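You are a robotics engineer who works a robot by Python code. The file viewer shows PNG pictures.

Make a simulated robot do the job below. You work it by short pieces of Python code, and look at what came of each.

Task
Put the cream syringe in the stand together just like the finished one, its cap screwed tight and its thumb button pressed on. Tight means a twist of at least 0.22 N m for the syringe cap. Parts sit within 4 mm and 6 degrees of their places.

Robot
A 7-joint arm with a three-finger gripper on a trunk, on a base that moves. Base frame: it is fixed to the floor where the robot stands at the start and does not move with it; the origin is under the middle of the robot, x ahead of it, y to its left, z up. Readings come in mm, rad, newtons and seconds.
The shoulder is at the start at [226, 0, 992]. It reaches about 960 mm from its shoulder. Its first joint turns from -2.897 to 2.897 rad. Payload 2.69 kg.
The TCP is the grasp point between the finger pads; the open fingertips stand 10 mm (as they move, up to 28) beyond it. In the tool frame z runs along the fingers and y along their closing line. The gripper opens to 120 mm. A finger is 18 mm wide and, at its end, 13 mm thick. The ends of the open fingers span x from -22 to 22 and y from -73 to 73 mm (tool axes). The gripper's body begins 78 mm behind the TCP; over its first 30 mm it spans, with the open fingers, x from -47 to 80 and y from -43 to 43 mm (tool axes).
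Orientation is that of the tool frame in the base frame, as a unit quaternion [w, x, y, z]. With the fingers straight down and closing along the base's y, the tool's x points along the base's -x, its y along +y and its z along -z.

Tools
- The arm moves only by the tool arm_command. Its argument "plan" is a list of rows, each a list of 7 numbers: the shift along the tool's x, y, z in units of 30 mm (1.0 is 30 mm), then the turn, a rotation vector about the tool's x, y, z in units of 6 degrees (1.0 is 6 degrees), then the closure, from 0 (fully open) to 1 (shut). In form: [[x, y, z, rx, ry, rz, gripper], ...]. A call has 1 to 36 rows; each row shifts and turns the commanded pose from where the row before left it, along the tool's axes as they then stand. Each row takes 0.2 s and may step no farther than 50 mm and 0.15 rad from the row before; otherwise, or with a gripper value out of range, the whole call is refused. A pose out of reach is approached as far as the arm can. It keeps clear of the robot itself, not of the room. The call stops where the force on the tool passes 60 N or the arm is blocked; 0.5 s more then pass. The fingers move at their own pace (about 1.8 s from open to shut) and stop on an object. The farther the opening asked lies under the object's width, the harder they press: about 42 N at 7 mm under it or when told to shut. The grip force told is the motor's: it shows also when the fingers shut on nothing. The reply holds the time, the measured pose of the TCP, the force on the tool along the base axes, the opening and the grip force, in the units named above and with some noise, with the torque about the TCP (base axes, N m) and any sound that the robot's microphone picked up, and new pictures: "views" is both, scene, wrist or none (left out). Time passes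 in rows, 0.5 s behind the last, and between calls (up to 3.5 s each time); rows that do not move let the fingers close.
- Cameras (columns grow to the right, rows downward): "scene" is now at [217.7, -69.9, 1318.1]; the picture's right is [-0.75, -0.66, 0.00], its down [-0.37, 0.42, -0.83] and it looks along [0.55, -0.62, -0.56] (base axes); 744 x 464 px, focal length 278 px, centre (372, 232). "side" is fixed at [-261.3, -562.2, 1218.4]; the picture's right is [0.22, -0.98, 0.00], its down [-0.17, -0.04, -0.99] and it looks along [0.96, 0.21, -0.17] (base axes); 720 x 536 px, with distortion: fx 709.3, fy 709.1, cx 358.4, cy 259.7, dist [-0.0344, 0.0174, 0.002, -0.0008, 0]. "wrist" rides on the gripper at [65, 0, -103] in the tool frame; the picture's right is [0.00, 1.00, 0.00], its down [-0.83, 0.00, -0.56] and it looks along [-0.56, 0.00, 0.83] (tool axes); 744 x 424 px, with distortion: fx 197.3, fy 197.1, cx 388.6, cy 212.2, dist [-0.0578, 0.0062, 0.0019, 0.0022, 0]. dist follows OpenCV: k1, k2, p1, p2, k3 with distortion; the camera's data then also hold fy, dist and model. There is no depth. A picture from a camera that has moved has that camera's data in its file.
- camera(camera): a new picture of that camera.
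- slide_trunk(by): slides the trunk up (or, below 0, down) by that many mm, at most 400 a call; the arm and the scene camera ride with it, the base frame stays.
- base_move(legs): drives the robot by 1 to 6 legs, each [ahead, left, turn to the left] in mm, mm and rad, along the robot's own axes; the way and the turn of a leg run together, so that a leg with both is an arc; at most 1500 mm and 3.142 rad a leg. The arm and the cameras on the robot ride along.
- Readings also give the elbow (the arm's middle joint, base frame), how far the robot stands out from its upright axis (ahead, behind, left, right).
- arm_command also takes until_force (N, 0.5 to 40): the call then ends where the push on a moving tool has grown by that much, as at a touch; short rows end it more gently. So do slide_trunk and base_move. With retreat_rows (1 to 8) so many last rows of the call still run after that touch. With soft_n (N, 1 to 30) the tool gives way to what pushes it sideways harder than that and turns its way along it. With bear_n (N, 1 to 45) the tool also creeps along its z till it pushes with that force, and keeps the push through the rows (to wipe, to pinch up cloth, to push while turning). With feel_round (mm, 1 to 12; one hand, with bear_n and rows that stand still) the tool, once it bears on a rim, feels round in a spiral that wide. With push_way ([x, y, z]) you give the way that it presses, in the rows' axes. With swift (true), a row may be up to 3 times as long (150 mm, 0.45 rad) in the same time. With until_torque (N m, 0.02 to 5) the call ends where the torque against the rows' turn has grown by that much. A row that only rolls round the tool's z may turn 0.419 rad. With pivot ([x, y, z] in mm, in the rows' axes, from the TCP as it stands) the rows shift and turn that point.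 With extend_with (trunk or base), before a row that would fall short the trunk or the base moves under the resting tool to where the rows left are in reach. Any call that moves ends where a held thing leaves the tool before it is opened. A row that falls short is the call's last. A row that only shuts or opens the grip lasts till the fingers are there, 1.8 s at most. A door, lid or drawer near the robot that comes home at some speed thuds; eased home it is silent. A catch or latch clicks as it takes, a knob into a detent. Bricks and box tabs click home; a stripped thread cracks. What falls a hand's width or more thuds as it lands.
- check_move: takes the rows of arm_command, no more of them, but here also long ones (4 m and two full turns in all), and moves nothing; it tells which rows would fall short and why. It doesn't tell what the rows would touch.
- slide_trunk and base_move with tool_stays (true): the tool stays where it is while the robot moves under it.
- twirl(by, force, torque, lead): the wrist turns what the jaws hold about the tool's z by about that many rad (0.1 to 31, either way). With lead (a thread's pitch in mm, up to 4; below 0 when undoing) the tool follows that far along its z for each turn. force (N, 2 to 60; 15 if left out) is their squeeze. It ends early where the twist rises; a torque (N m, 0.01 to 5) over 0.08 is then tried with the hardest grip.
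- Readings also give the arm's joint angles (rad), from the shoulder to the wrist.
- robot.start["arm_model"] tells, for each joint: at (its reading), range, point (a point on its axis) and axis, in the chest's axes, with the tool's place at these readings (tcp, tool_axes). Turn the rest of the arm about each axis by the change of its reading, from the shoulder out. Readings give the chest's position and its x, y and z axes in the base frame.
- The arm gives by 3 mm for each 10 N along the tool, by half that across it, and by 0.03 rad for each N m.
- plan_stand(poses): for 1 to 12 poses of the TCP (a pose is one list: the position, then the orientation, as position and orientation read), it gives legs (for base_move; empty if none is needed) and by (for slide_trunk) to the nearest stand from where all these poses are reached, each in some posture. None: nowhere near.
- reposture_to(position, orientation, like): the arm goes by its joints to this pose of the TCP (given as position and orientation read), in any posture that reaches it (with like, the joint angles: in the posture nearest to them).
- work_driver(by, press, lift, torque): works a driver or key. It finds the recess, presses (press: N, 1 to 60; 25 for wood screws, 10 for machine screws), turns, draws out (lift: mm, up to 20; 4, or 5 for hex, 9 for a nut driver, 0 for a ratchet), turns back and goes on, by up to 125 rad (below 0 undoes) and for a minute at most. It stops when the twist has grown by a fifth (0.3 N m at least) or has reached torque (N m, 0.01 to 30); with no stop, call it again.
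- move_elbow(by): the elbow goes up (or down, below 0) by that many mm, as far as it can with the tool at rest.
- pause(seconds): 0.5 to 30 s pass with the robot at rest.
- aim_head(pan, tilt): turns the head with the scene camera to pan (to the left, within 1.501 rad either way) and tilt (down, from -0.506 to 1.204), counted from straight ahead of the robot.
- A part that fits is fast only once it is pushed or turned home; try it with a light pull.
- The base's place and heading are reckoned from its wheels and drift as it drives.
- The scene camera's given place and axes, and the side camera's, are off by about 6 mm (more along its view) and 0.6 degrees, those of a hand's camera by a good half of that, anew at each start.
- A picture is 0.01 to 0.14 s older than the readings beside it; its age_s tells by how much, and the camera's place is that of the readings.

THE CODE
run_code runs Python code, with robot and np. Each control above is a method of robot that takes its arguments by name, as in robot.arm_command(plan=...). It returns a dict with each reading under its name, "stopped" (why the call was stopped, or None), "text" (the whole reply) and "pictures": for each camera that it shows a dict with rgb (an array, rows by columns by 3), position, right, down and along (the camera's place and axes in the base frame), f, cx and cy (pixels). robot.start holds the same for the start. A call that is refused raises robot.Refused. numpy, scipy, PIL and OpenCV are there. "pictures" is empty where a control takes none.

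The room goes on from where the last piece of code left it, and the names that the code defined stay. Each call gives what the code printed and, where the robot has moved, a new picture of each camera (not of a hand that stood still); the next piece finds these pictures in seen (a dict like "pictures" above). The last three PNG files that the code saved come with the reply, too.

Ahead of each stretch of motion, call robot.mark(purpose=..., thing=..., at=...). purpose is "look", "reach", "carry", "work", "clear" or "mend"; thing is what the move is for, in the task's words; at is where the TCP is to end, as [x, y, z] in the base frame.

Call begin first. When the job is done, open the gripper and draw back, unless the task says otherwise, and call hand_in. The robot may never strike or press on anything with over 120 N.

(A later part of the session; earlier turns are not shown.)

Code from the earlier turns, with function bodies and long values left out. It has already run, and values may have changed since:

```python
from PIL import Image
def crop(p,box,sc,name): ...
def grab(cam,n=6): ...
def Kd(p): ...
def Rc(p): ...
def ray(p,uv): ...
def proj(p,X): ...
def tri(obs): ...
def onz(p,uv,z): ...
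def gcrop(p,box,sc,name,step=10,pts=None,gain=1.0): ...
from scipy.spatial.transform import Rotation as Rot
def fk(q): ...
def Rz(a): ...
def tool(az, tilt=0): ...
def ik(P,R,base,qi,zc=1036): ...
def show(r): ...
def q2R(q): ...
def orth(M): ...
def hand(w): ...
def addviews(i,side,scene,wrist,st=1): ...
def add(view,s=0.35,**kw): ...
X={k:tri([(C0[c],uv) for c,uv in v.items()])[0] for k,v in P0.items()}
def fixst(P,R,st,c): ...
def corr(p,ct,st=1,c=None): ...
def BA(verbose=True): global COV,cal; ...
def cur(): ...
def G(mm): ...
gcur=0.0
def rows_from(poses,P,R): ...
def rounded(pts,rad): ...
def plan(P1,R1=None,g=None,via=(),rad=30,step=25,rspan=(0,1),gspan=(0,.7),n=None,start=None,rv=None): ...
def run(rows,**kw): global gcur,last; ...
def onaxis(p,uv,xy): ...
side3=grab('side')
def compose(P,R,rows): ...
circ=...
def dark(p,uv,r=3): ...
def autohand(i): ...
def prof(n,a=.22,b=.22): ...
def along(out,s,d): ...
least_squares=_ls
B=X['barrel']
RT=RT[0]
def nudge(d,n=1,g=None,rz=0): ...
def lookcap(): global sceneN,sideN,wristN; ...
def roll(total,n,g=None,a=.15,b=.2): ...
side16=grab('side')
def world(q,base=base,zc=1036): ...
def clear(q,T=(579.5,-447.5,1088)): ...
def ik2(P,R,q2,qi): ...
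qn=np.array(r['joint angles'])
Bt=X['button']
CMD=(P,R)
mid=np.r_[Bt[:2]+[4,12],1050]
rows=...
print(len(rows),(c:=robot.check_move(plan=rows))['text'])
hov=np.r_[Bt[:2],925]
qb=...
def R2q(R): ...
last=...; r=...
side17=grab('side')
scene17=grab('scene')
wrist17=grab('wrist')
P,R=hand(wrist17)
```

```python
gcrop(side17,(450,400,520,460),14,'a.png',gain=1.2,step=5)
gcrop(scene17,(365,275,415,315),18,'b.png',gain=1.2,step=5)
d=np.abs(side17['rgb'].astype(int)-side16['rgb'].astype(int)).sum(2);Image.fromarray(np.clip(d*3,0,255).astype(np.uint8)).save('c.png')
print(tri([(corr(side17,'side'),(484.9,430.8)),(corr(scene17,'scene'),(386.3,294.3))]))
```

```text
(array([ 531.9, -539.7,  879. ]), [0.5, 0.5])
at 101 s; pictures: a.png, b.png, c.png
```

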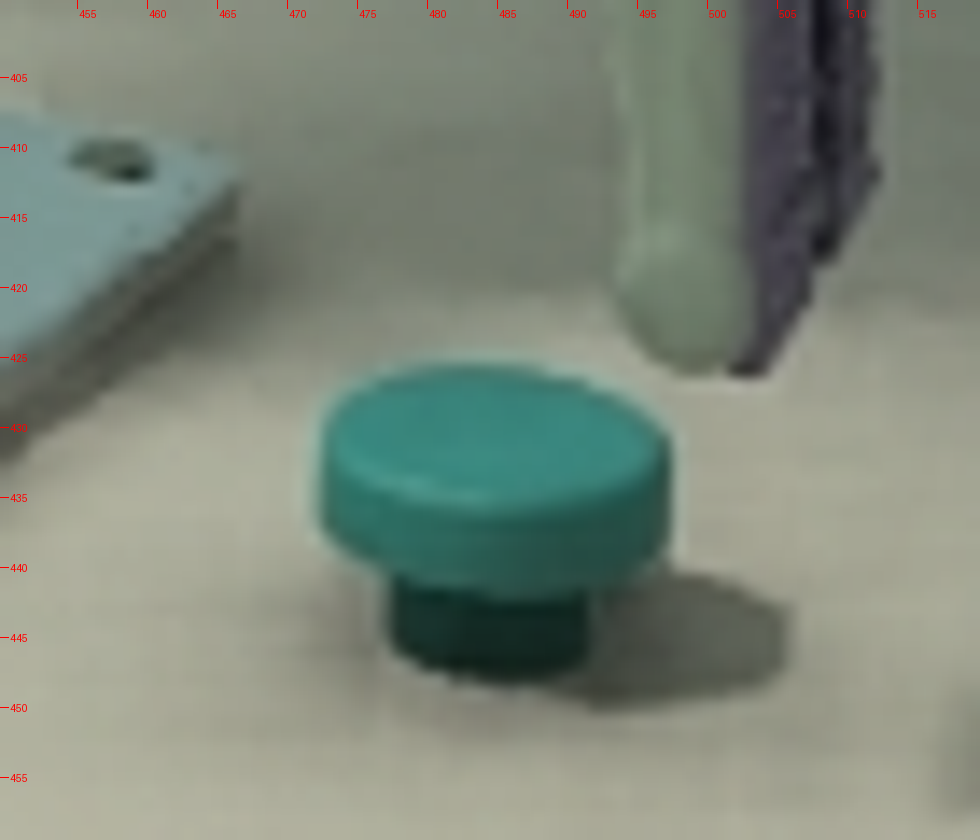

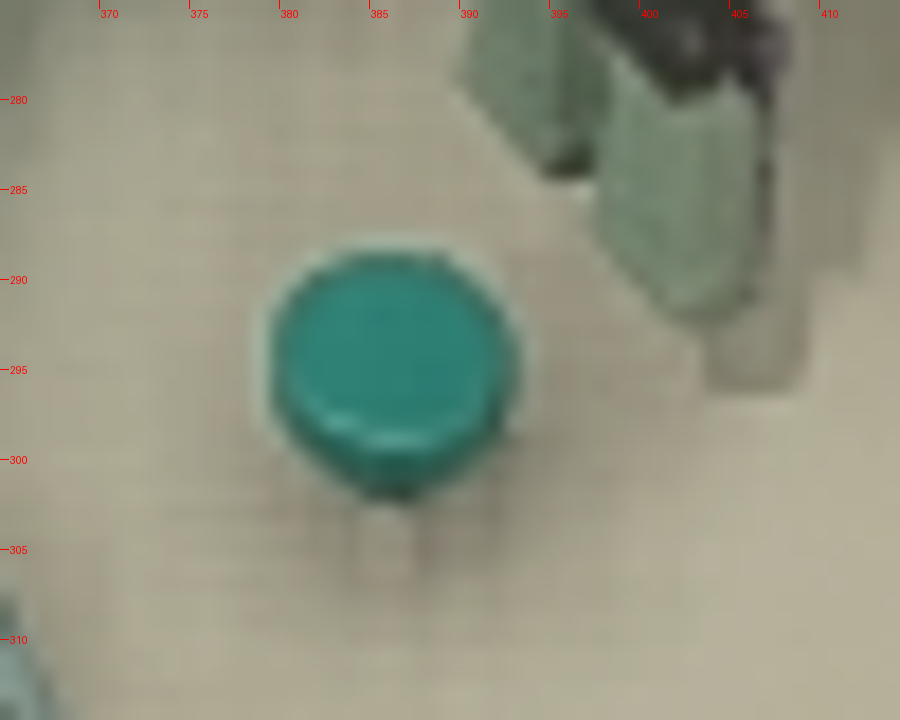

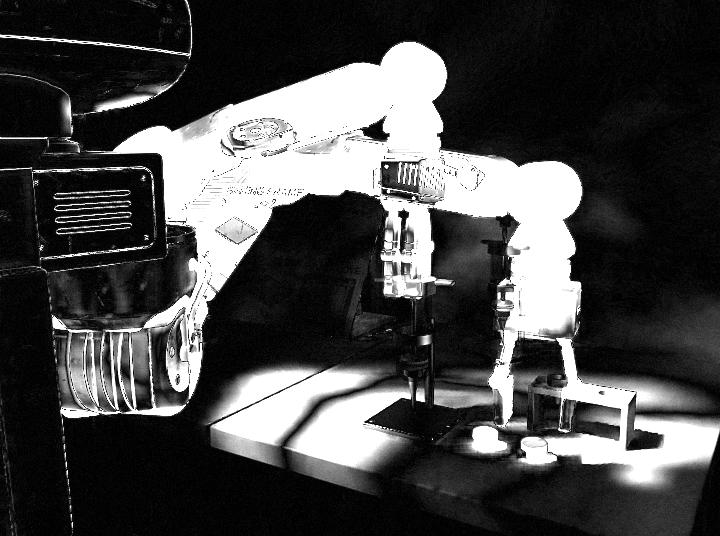

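```python
Bt=tri([(corr(side17,'side'),(485.0,430.8)),(corr(scene17,'scene'),(386.3,293.9))])[0];print(Bt)
P,R=cur();CMD=(P+[0.8,-0.4,0],tool(168))
tgt=np.r_[Bt[:2],911]
rows=plan(tgt,tool(145),G(48),via=[np.r_[Bt[:2]+[-4,-10],917]],rad=8,n=9,rspan=(0,.75),start=CMD)
print(len(rows),(c:=robot.check_move(plan=rows))['text'])
robot.mark(purpose="mend",thing="thumb button, at its new place",at=list(tgt))
run(rows);CMD=compose(*CMD,rows);print(clear(np.array(last['joint angles'])))
side18=grab('side'); scene18=grab('scene'); wrist18=grab('wrist')
gcrop(wrist18,(330,110,460,250),7,'a.png',gain=1.3,pts=proj(corr(wrist18,'wrist'),np.r_[circ(Bt,15,878)]))
gcrop(side18,(330,130,660,470),3,'b.png',gain=1.2,step=20)
```

```text
[ 532.4 -540.   879. ]
9 every row is in reach
{'stopped': None, 'time_s': 103.2, 'position': [532.4, -540.0, 911.1], 'orientation': [0.002, 0.301, 0.954, 0.0], 'wrist_force': [0.1, -0.2, 0.4], 'torque': [-0.01, 0.03, 0.01], 'finger_gap': 46.8, 'finger_force': 0.1, 'joint angles': [-0.869, 1.808, 1.396, 2.11, 1.281, 1.595, 1.824]}
  hand [ 532.6  -538.5   910.66] z [ 0.002  0.    -1.   ] az 144.97 trunk [-614.0, -1.0]
  >> ["joints allow a turn about the tool's z of: [1.222, -4.887]"]
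(array([-10.,   5.,  55.]), array([ 627., -190., 1127.]))
at 103 s; pictures: scene, wrist, side, a.png, b.png
```

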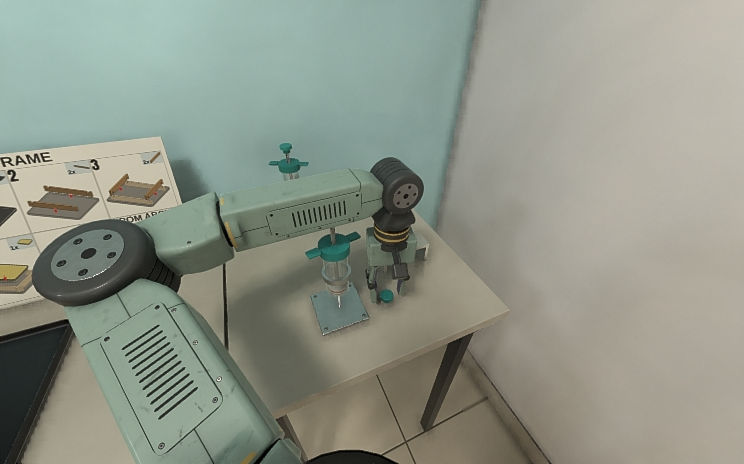

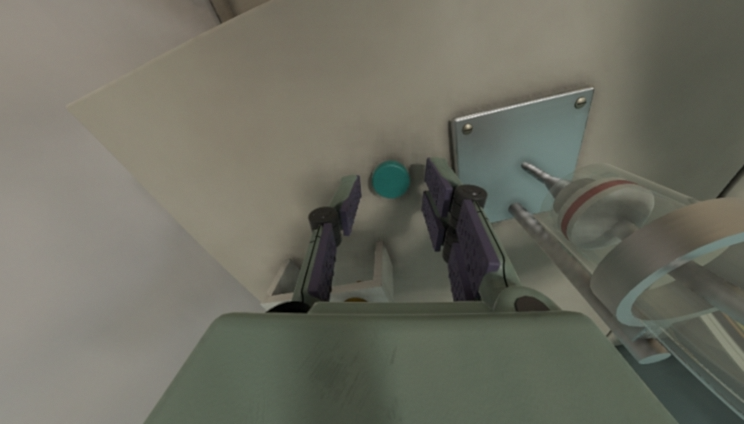

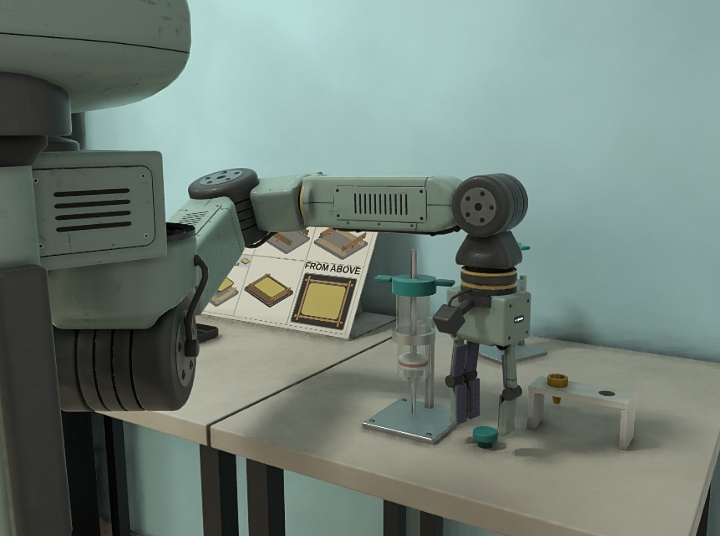

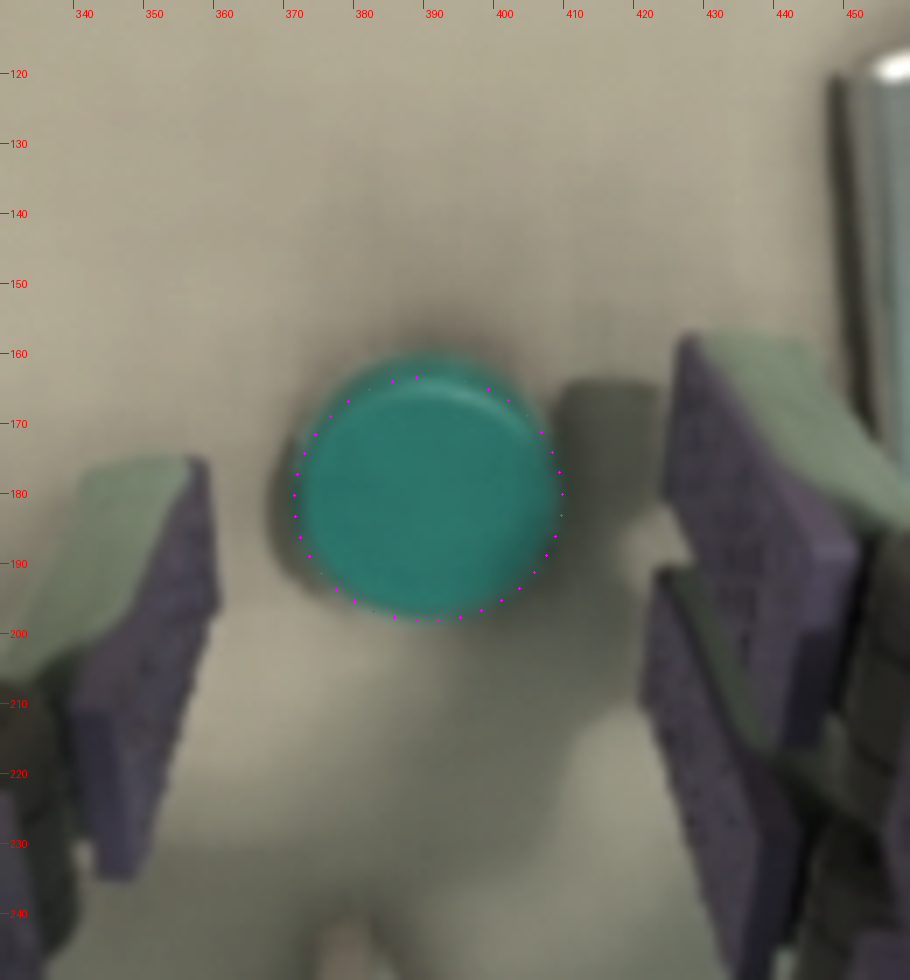

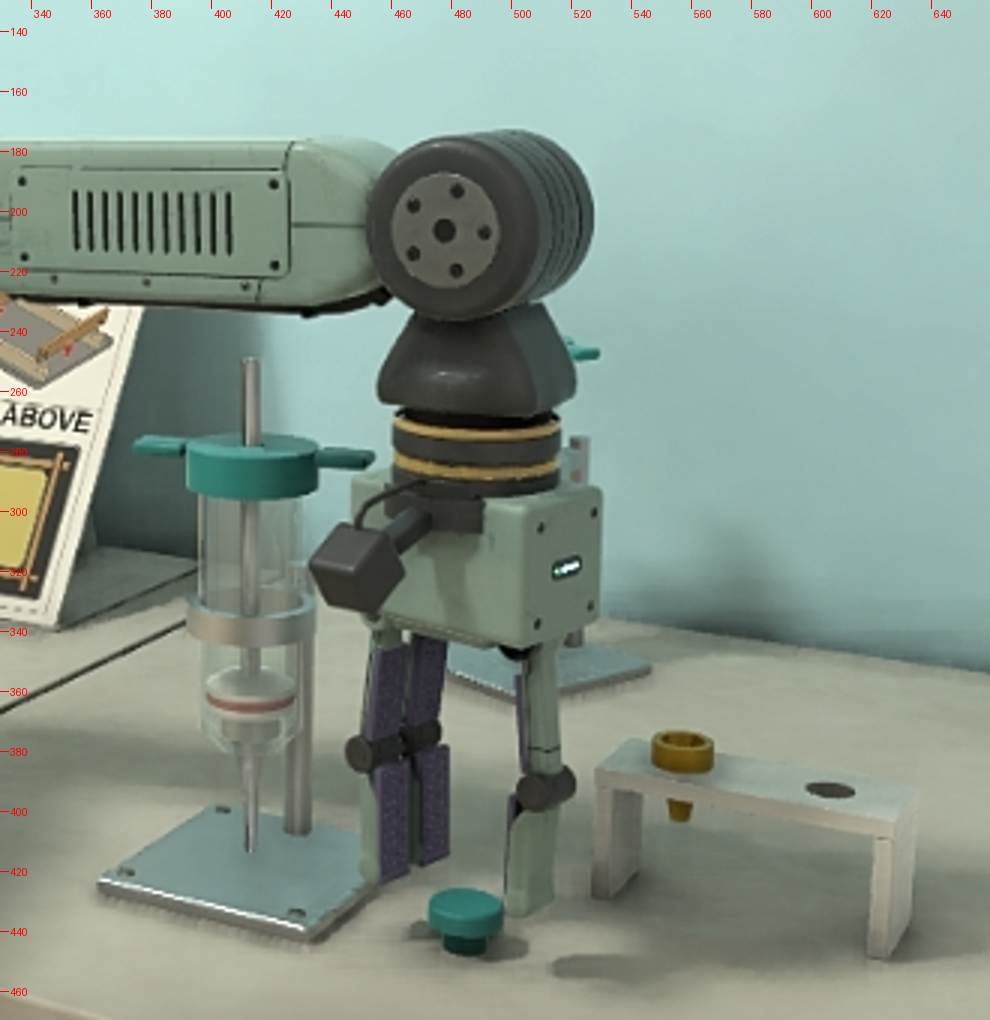

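```python
tgt=np.r_[Bt[:2],893]
robot.mark(purpose="reach",thing="thumb button",at=list(tgt))
last=r=robot.move_elbow(by=100);show(r);print(clear(np.array(r['joint angles'])),r['trunk travel left (down, up)']);P,R=cur();print(P,R[:,2])
```

```text
{'stopped': None, 'time_s': 104.4, 'position': [532.6, -540.0, 911.1], 'orientation': [0.003, 0.3, 0.954, 0.001], 'wrist_force': [0.1, 0.1, 0.0], 'torque': [0.01, -0.02, -0.01], 'finger_gap': 46.8, 'finger_force': 0.0, 'joint angles': [-0.899, 2.135, 1.567, 2.108, 1.077, 1.299, 1.948]}
(array([-29., -17.,  81.]), array([ 583., -190., 1229.])) [-614.0, -1.0]
[ 532.76  -539.002  910.955] [ 0.003  0.001 -1.   ]
at 104 s; pictures: scene, wrist, side
```

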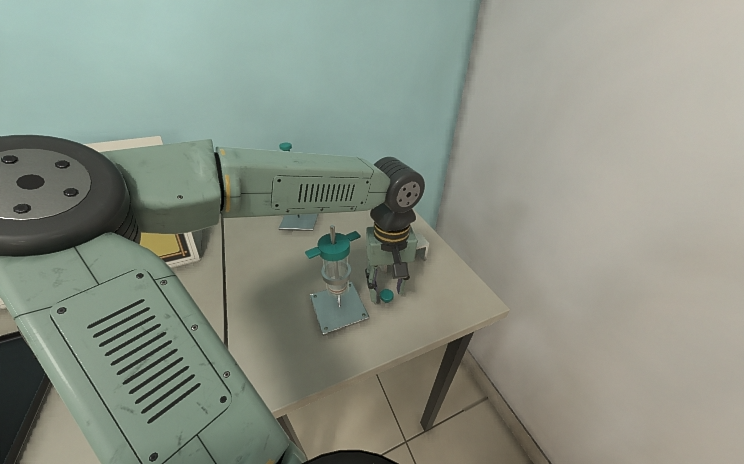

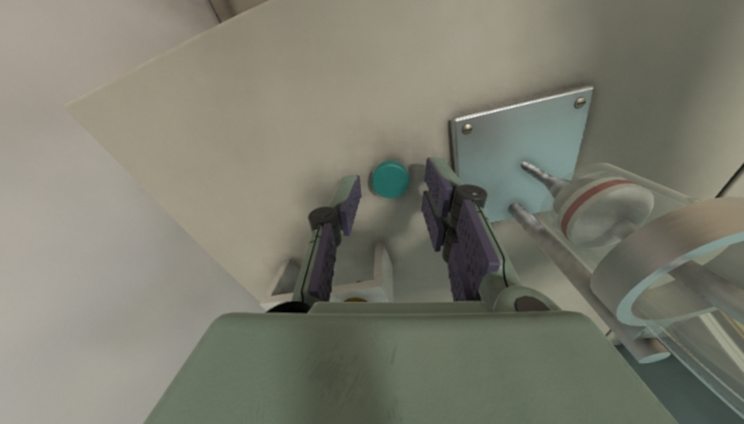

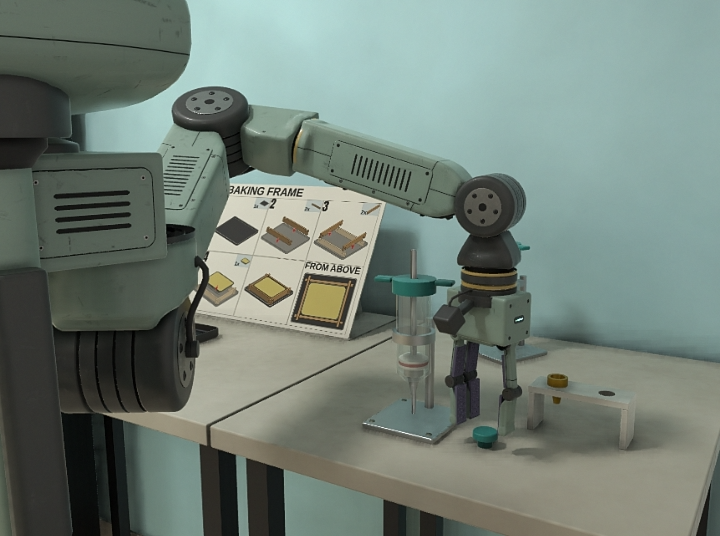

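```python
rows=nudge([-0.2,-0.5,-18],n=3)+[[0,0,0,0,0,0,gcur],[0,0,0,0,0,0,G(20)]]
run(rows);print(clear(np.array(last['joint angles'])))
side19=grab('side'); scene19=grab('scene'); wrist19=grab('wrist')
gcrop(wrist19,(340,140,450,250),9,'a.png',gain=1.3,pts=proj(corr(wrist19,'wrist'),np.r_[circ(Bt,15,878)]))
gcrop(side19,(450,400,520,460),14,'b.png',gain=1.2,step=5)
gcrop(scene19,(310,215,360,270),16,'c.png',gain=1.2,step=5)
```

```text
{'stopped': None, 'time_s': 106.6, 'position': [532.8, -540.2, 893.6], 'orientation': [0.002, 0.3, 0.954, 0.001], 'wrist_force': [-0.1, -0.2, 0.9], 'torque': [-0.01, 0.01, 0.02], 'finger_gap': 29.1, 'finger_force': 40.3, 'joint angles': [-0.887, 2.03, 1.56, 2.122, 1.171, 1.346, 1.895]}
  hand [ 532.03 -538.81  893.97] z [ 0.003  0.003 -1.   ] az 144.94 trunk [-614.0, -1.0]
  >> ['mean force: [0.11, 0.06, 0.18]', "joints allow a turn about the tool's z of: [1.222, -4.887]"]
(array([-22.,  -8.,  61.]), array([ 601., -190., 1196.]))
at 107 s; pictures: scene, wrist, side, a.png, b.png, c.png
```

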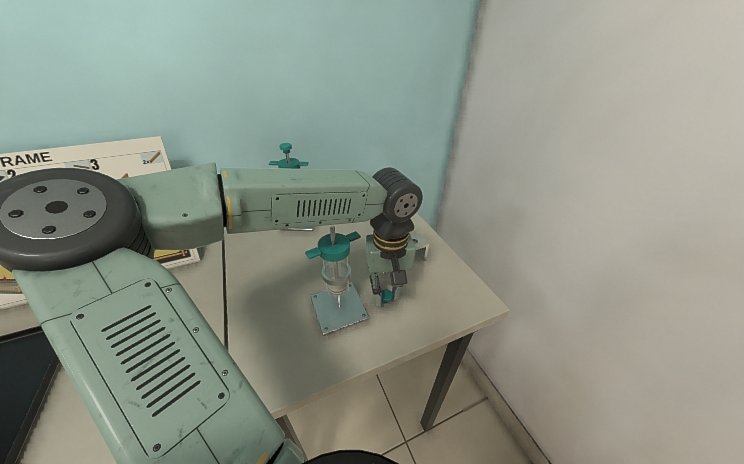

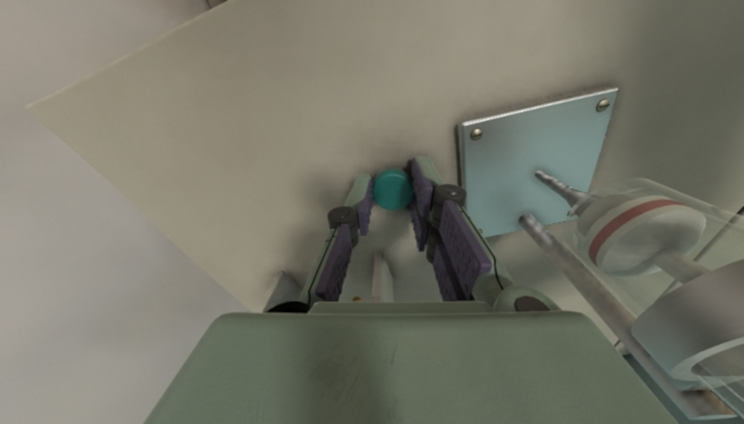

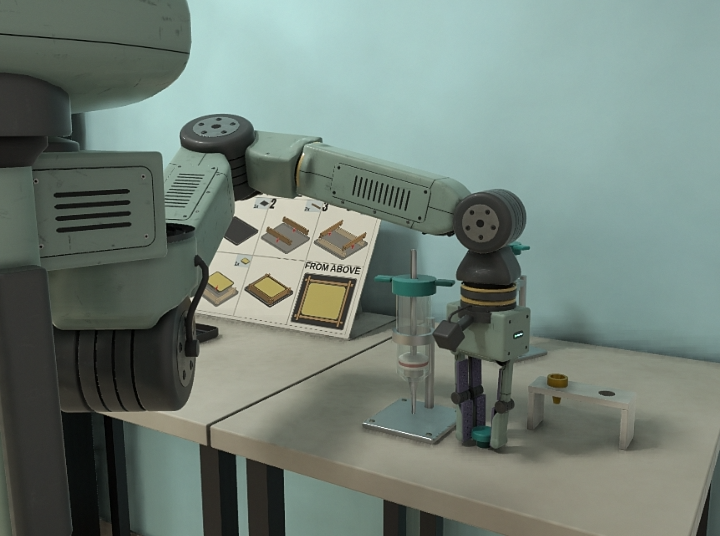

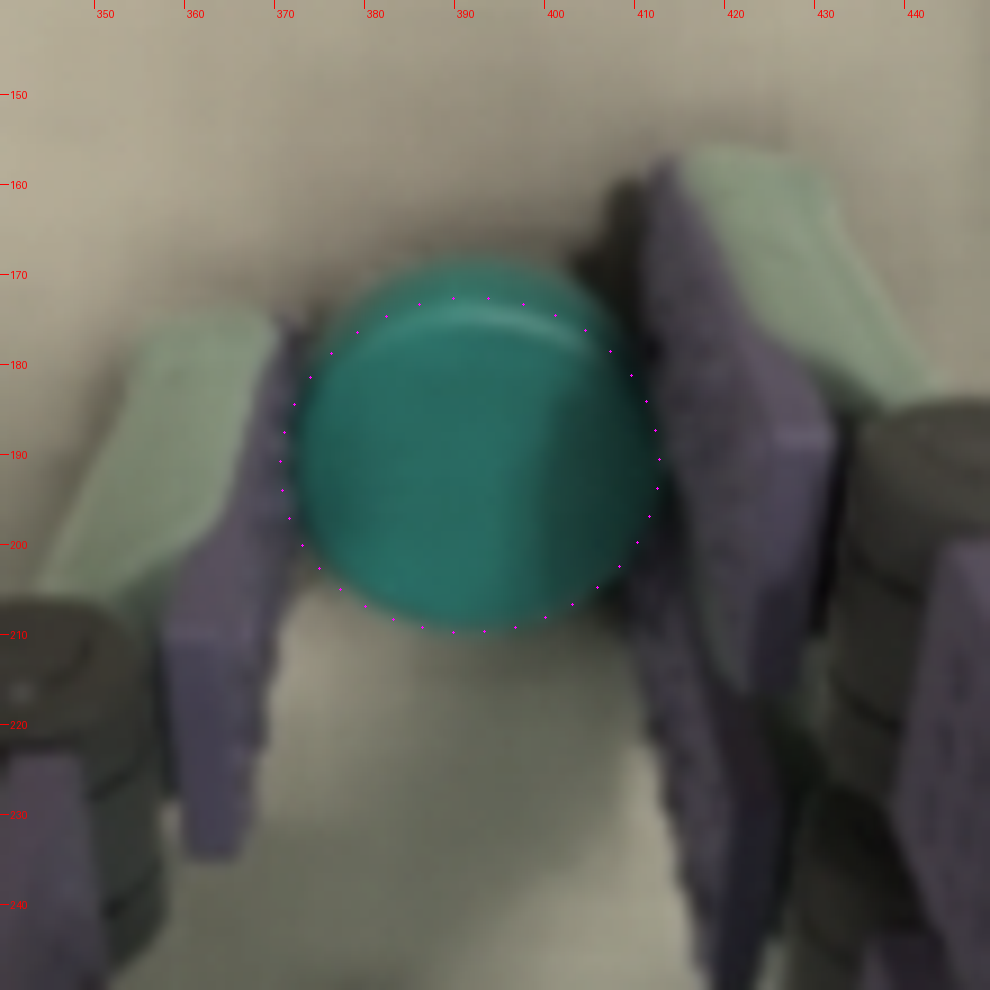

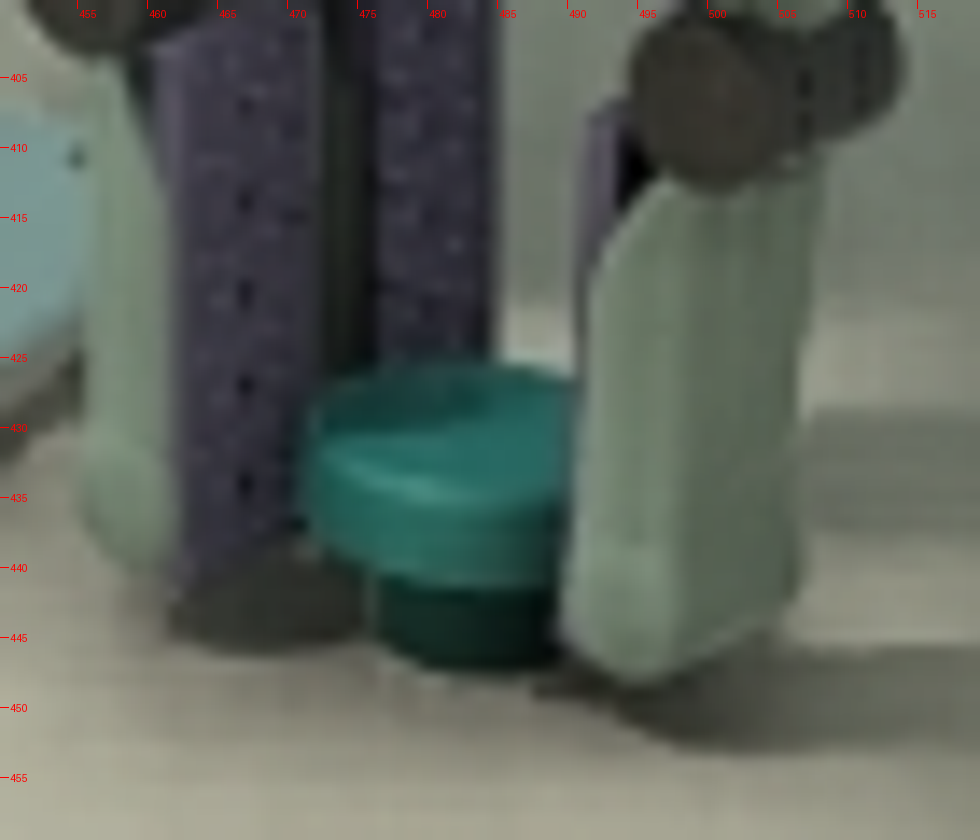

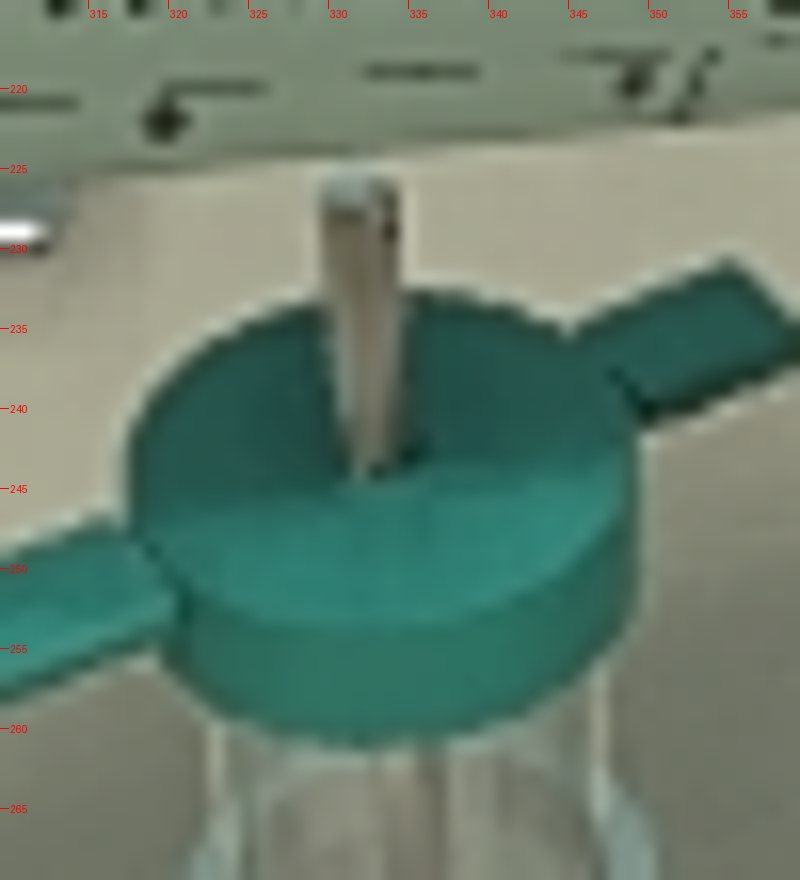

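```python
P,R=hand(wrist19);but_h=R.T@(np.r_[Bt[:2],861.4]-P)+[0.2,0.7,0];print(but_h)
CMD=(np.array([532.2,-540.0,893.3]),tool(145))
Rb=tool(158);tgt=np.r_[578.6,-447.2,1092.5]-Rb@but_h
rows=plan(tgt,Rb,via=[CMD[0]+[0,0,8],CMD[0]+[-5,-7,30],CMD[0]+[-5,-7,246],np.r_[tgt[:2],1141]],rad=[5,12,75,14],step=24,start=CMD,rspan=(.5,.9))
print(len(rows),(c:=robot.check_move(plan=rows))['text'])
if 'every row' in c['text']:
    robot.mark(purpose="carry",thing="thumb button to the rod",at=list(tgt))
    run(rows);CMD=compose(*CMD,rows);print(CMD[0])
    def lookbut():
        global sideN,sceneN,wristN
        sideN=grab('side'); sceneN=grab('scene'); wristN=grab('wrist')
        P,R=hand(wristN);bb=P+R@but_h;print('button bottom',bb)
        top=np.r_[RT[:2],bb[2]+16.6]
        gcrop(wristN,(340,125,450,235),9,'a.png',gain=1.3,pts=proj(corr(wristN,'wrist'),np.r_[circ(top,15),circ(B,27.3,1052)]))
        gcrop(sideN,(385,215,445,285),14,'b.png',gain=1.2,step=5,pts=proj(corr(sideN,'side'),np.r_[circ(top,15),circ(top,8.7,bb[2],16)]))
        gcrop(sceneN,(305,195,360,255),16,'c.png',gain=1.2,step=5,pts=proj(corr(sceneN,'scene'),circ(top,15)))
    RT=tri([(corr(side19,'side'),(413.45,248.7)),(corr(scene19,'scene'),(331.85,226.2))])[0];print(RT)
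    lookbut()
```

```text
[-0.778 -0.194 32.569]
19 every row is in reach
{'stopped': None, 'time_s': 110.7, 'position': [578.5, -446.9, 1125.6], 'orientation': [0.0, 0.19, 0.982, -0.001], 'wrist_force': [0.1, 0.9, 0.0], 'torque': [-0.02, 0.01, 0.04], 'finger_gap': 29.1, 'finger_force': 40.2, 'joint angles': [-1.11, 2.012, 0.984, 1.838, 0.942, 1.946, 1.874]}
  hand [ 578.68 -446.49 1124.87] z [-0.005 -0.002 -1.   ] az 158.02 trunk [-614.0, -1.0]
  >> ["joints allow a turn about the tool's z of: [1.047, -0.524]"]
[ 577.951 -446.728 1125.069]
[ 578.8 -447.2 1088.2]
button bottom [ 579.164 -447.025 1092.303]
at 111 s; pictures: scene, wrist, side, a.png, b.png, c.png
```

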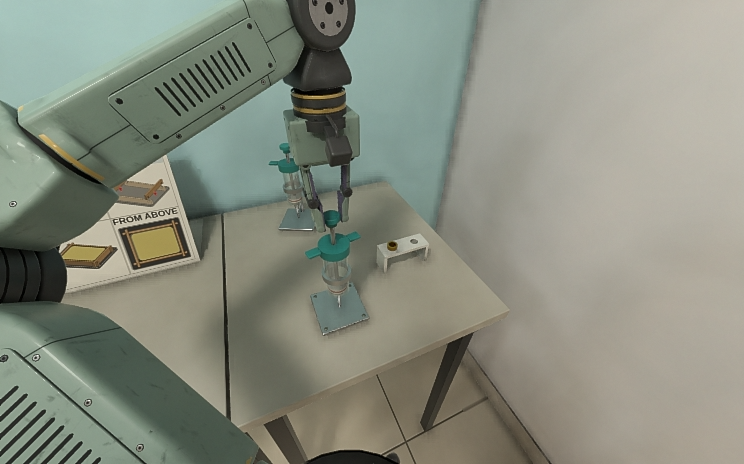

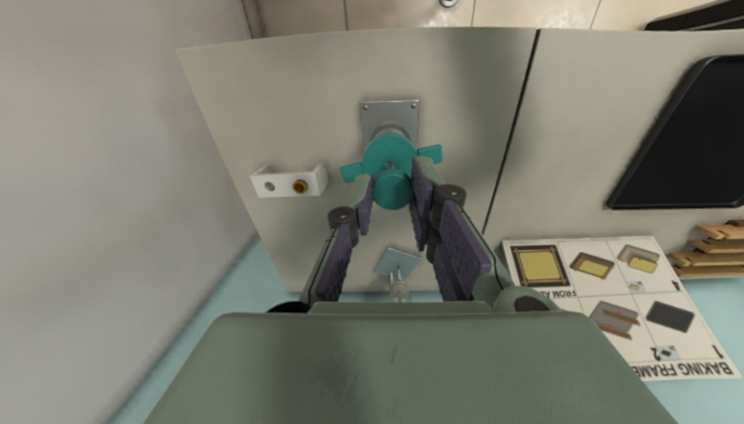

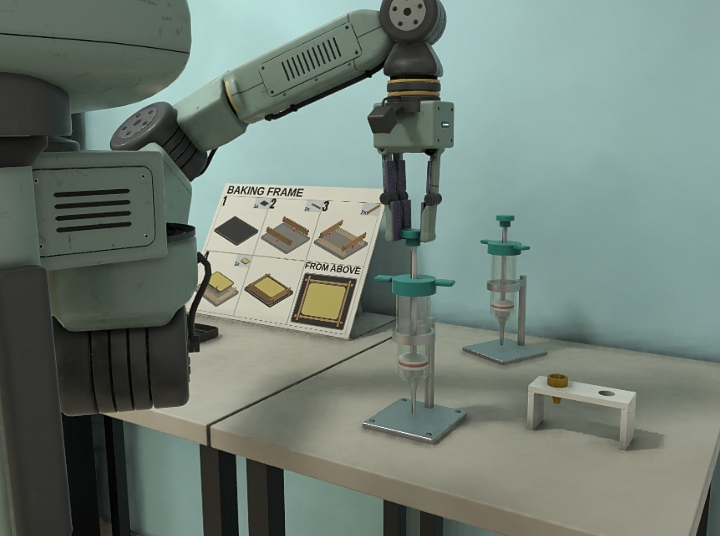

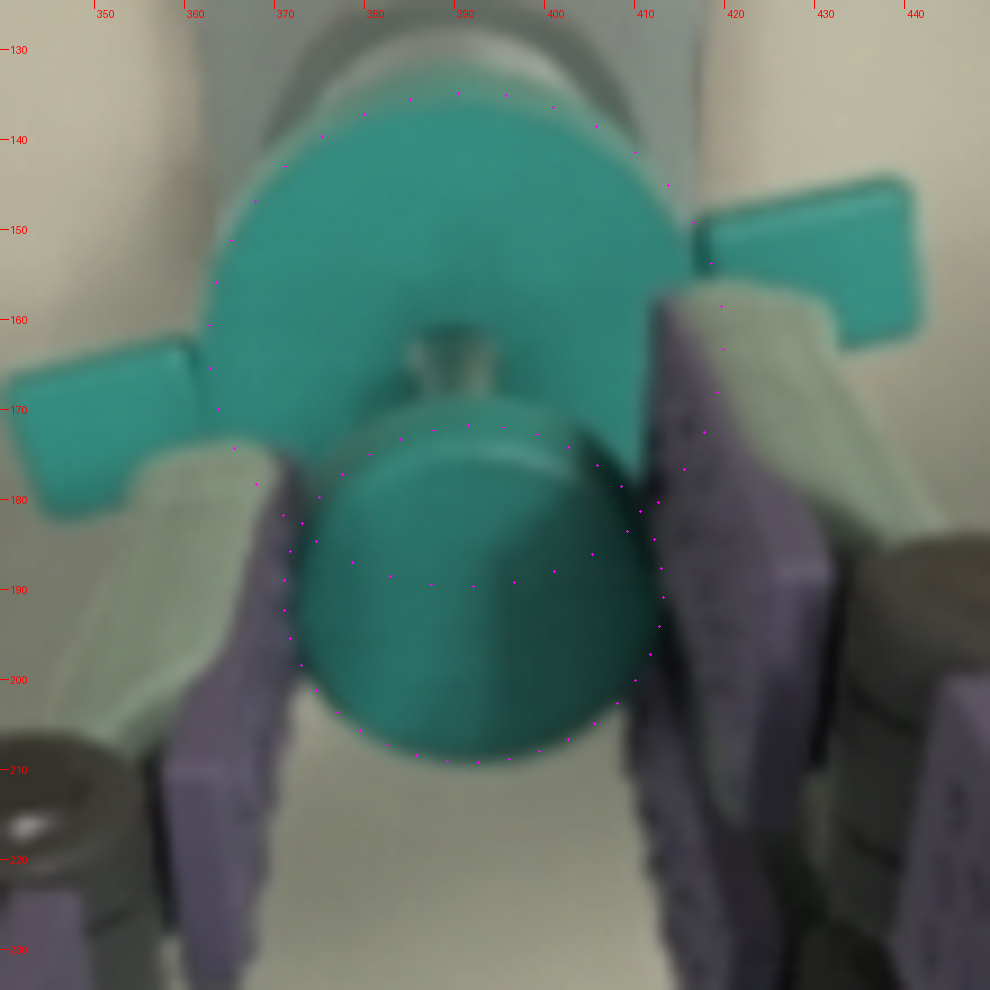

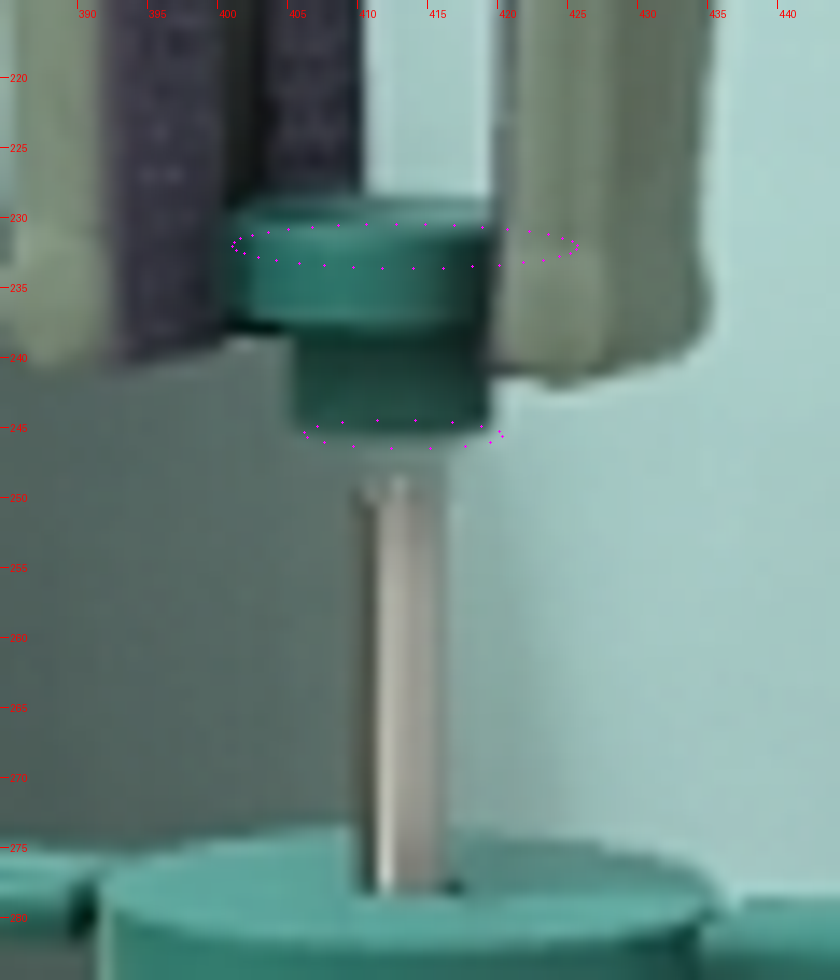

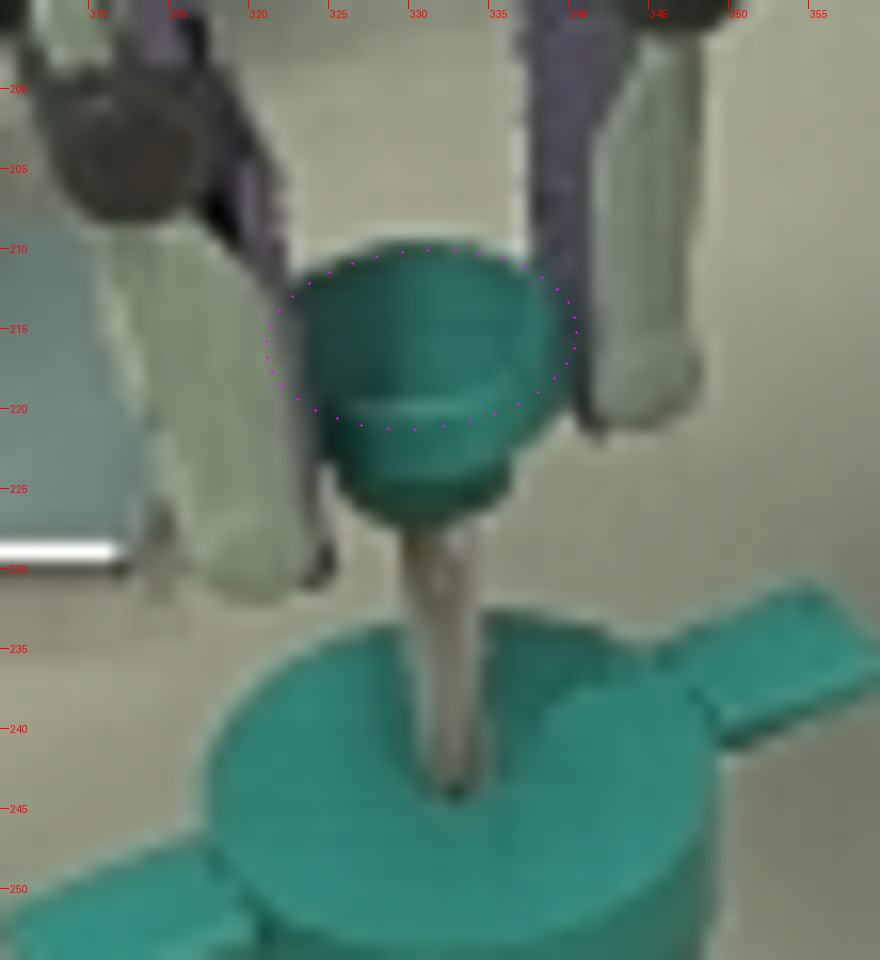

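```python
robot.mark(purpose="carry",thing="thumb button onto the rod",at=[578.5,-447.3,1114])
rows=nudge([-0.15,-0.75,-1.2])+nudge([0,0,-14],n=8)
run(rows,until_force=6)
lookbut()
```

```text
{'stopped': None, 'time_s': 112.8, 'position': [578.3, -448.5, 1111.0], 'orientation': [0.0, 0.191, 0.982, -0.002], 'wrist_force': [-0.1, -0.5, 1.8], 'torque': [-0.02, 0.0, -0.02], 'finger_gap': 29.1, 'finger_force': 40.1, 'joint angles': [-1.11, 1.993, 1.0, 1.869, 0.958, 1.925, 1.862]}
  hand [ 578.34 -448.04 1109.87] z [-0.003 -0.002 -1.   ] az 157.94 trunk [-614.0, -1.0]
  >> ["joints allow a turn about the tool's z of: [1.047, -0.524]"]
button bottom [ 578.877 -448.56  1077.302]
at 113 s; pictures: scene, wrist, side, a.png, b.png, c.png
```

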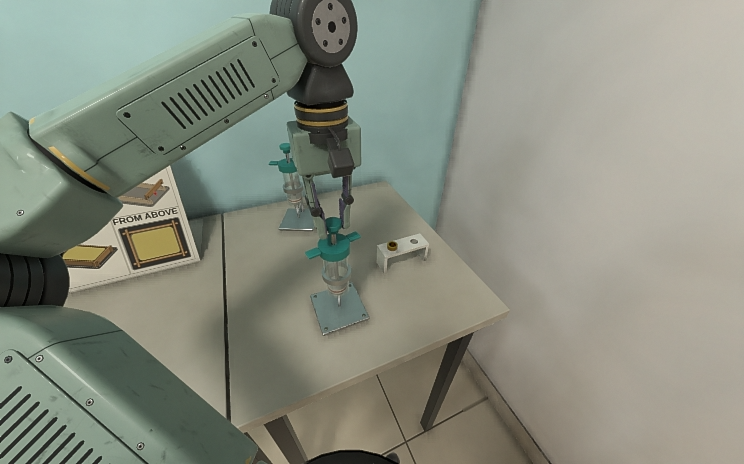

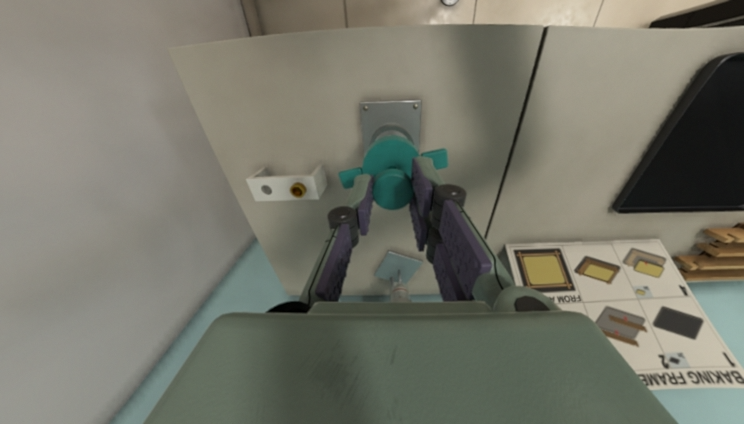

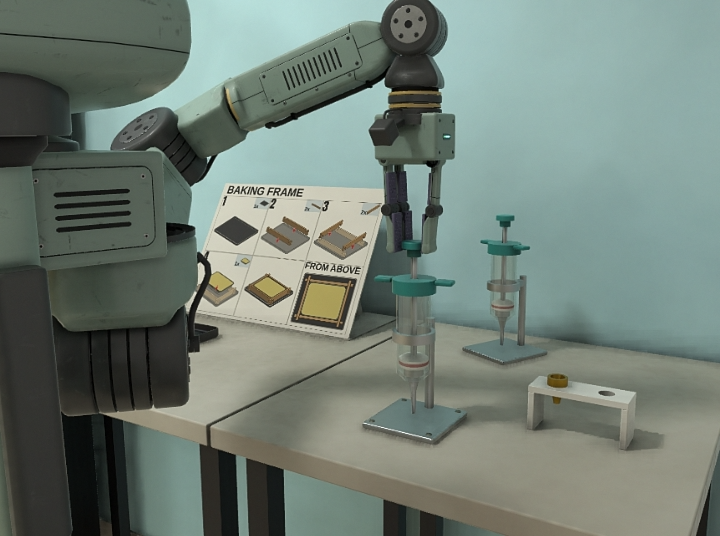

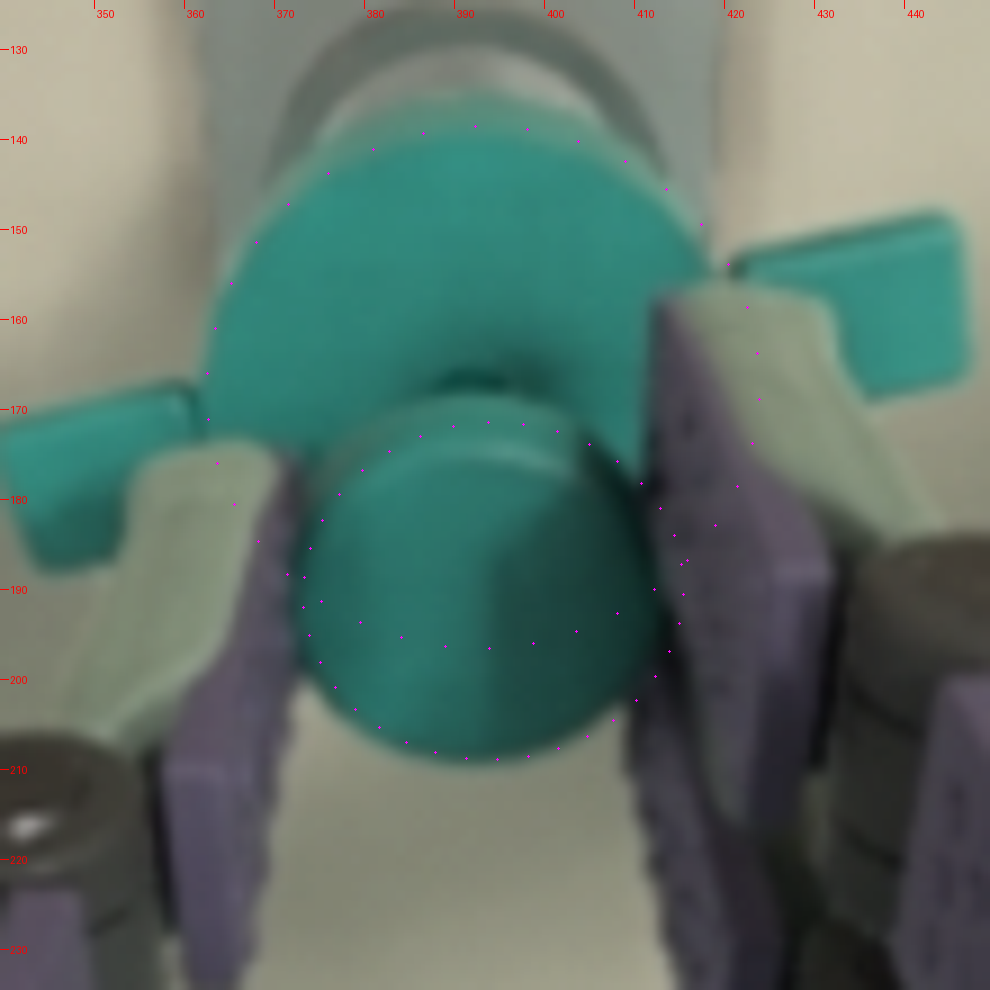

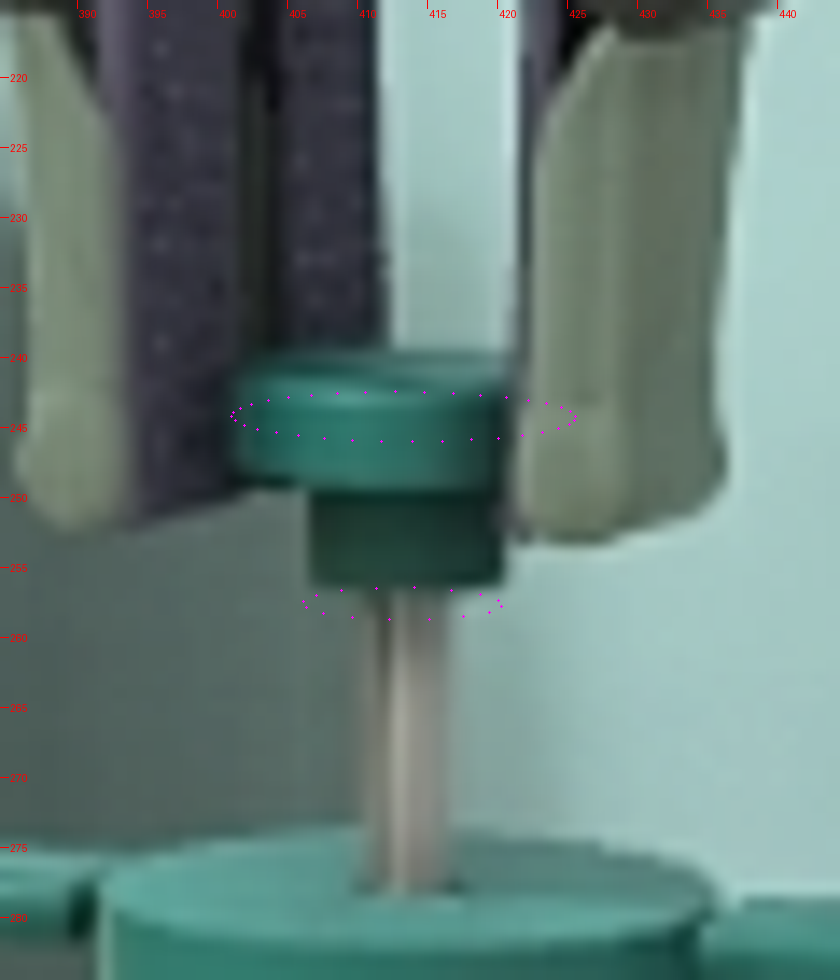

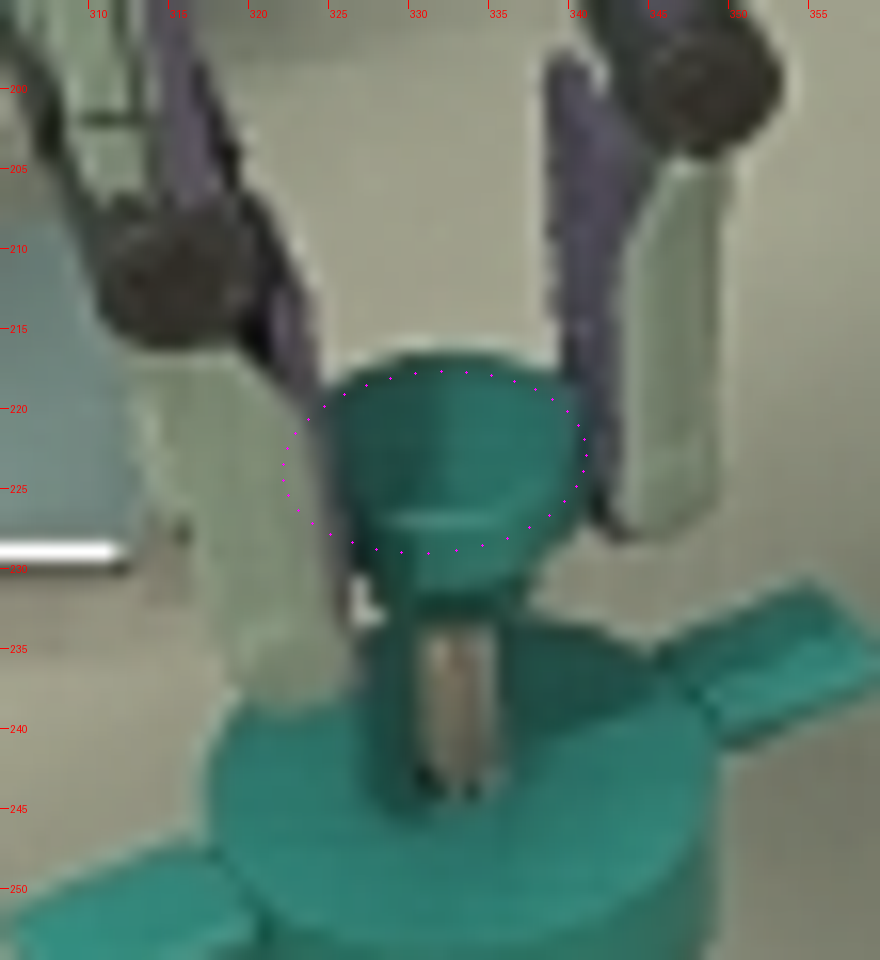

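```python
side20=sideN
robot.mark(purpose="work",thing="press the thumb button home",at=[578.4,-448,1108])
run([[0,0,0,0,0,0,gcur]]*6,bear_n=28)
lookbut()
gcrop(sideN,(360,200,540,430),4.5,'c.png',gain=1.2)
```

```text
{'stopped': None, 'time_s': 114.2, 'position': [577.8, -448.0, 1109.0], 'orientation': [0.004, 0.19, 0.982, -0.002], 'wrist_force': [2.9, -0.7, 27.8], 'torque': [0.11, -0.16, -0.02], 'finger_gap': 29.1, 'finger_force': 40.0, 'joint angles': [-1.112, 1.988, 1.002, 1.88, 0.969, 1.92, 1.861]}
  hand [ 577.76 -446.35 1108.77] z [ 0.007 -0.006 -1.   ] az 158.15 trunk [-614.0, -1.0]
  >> ['mean force: [3.16, -0.7, 20.89]', "joints allow a turn about the tool's z of: [1.222, -0.698]", 'heard: snap']
button bottom [ 578.627 -447.003 1076.209]
at 114 s; pictures: scene, wrist, side, a.png, b.png, c.png
```

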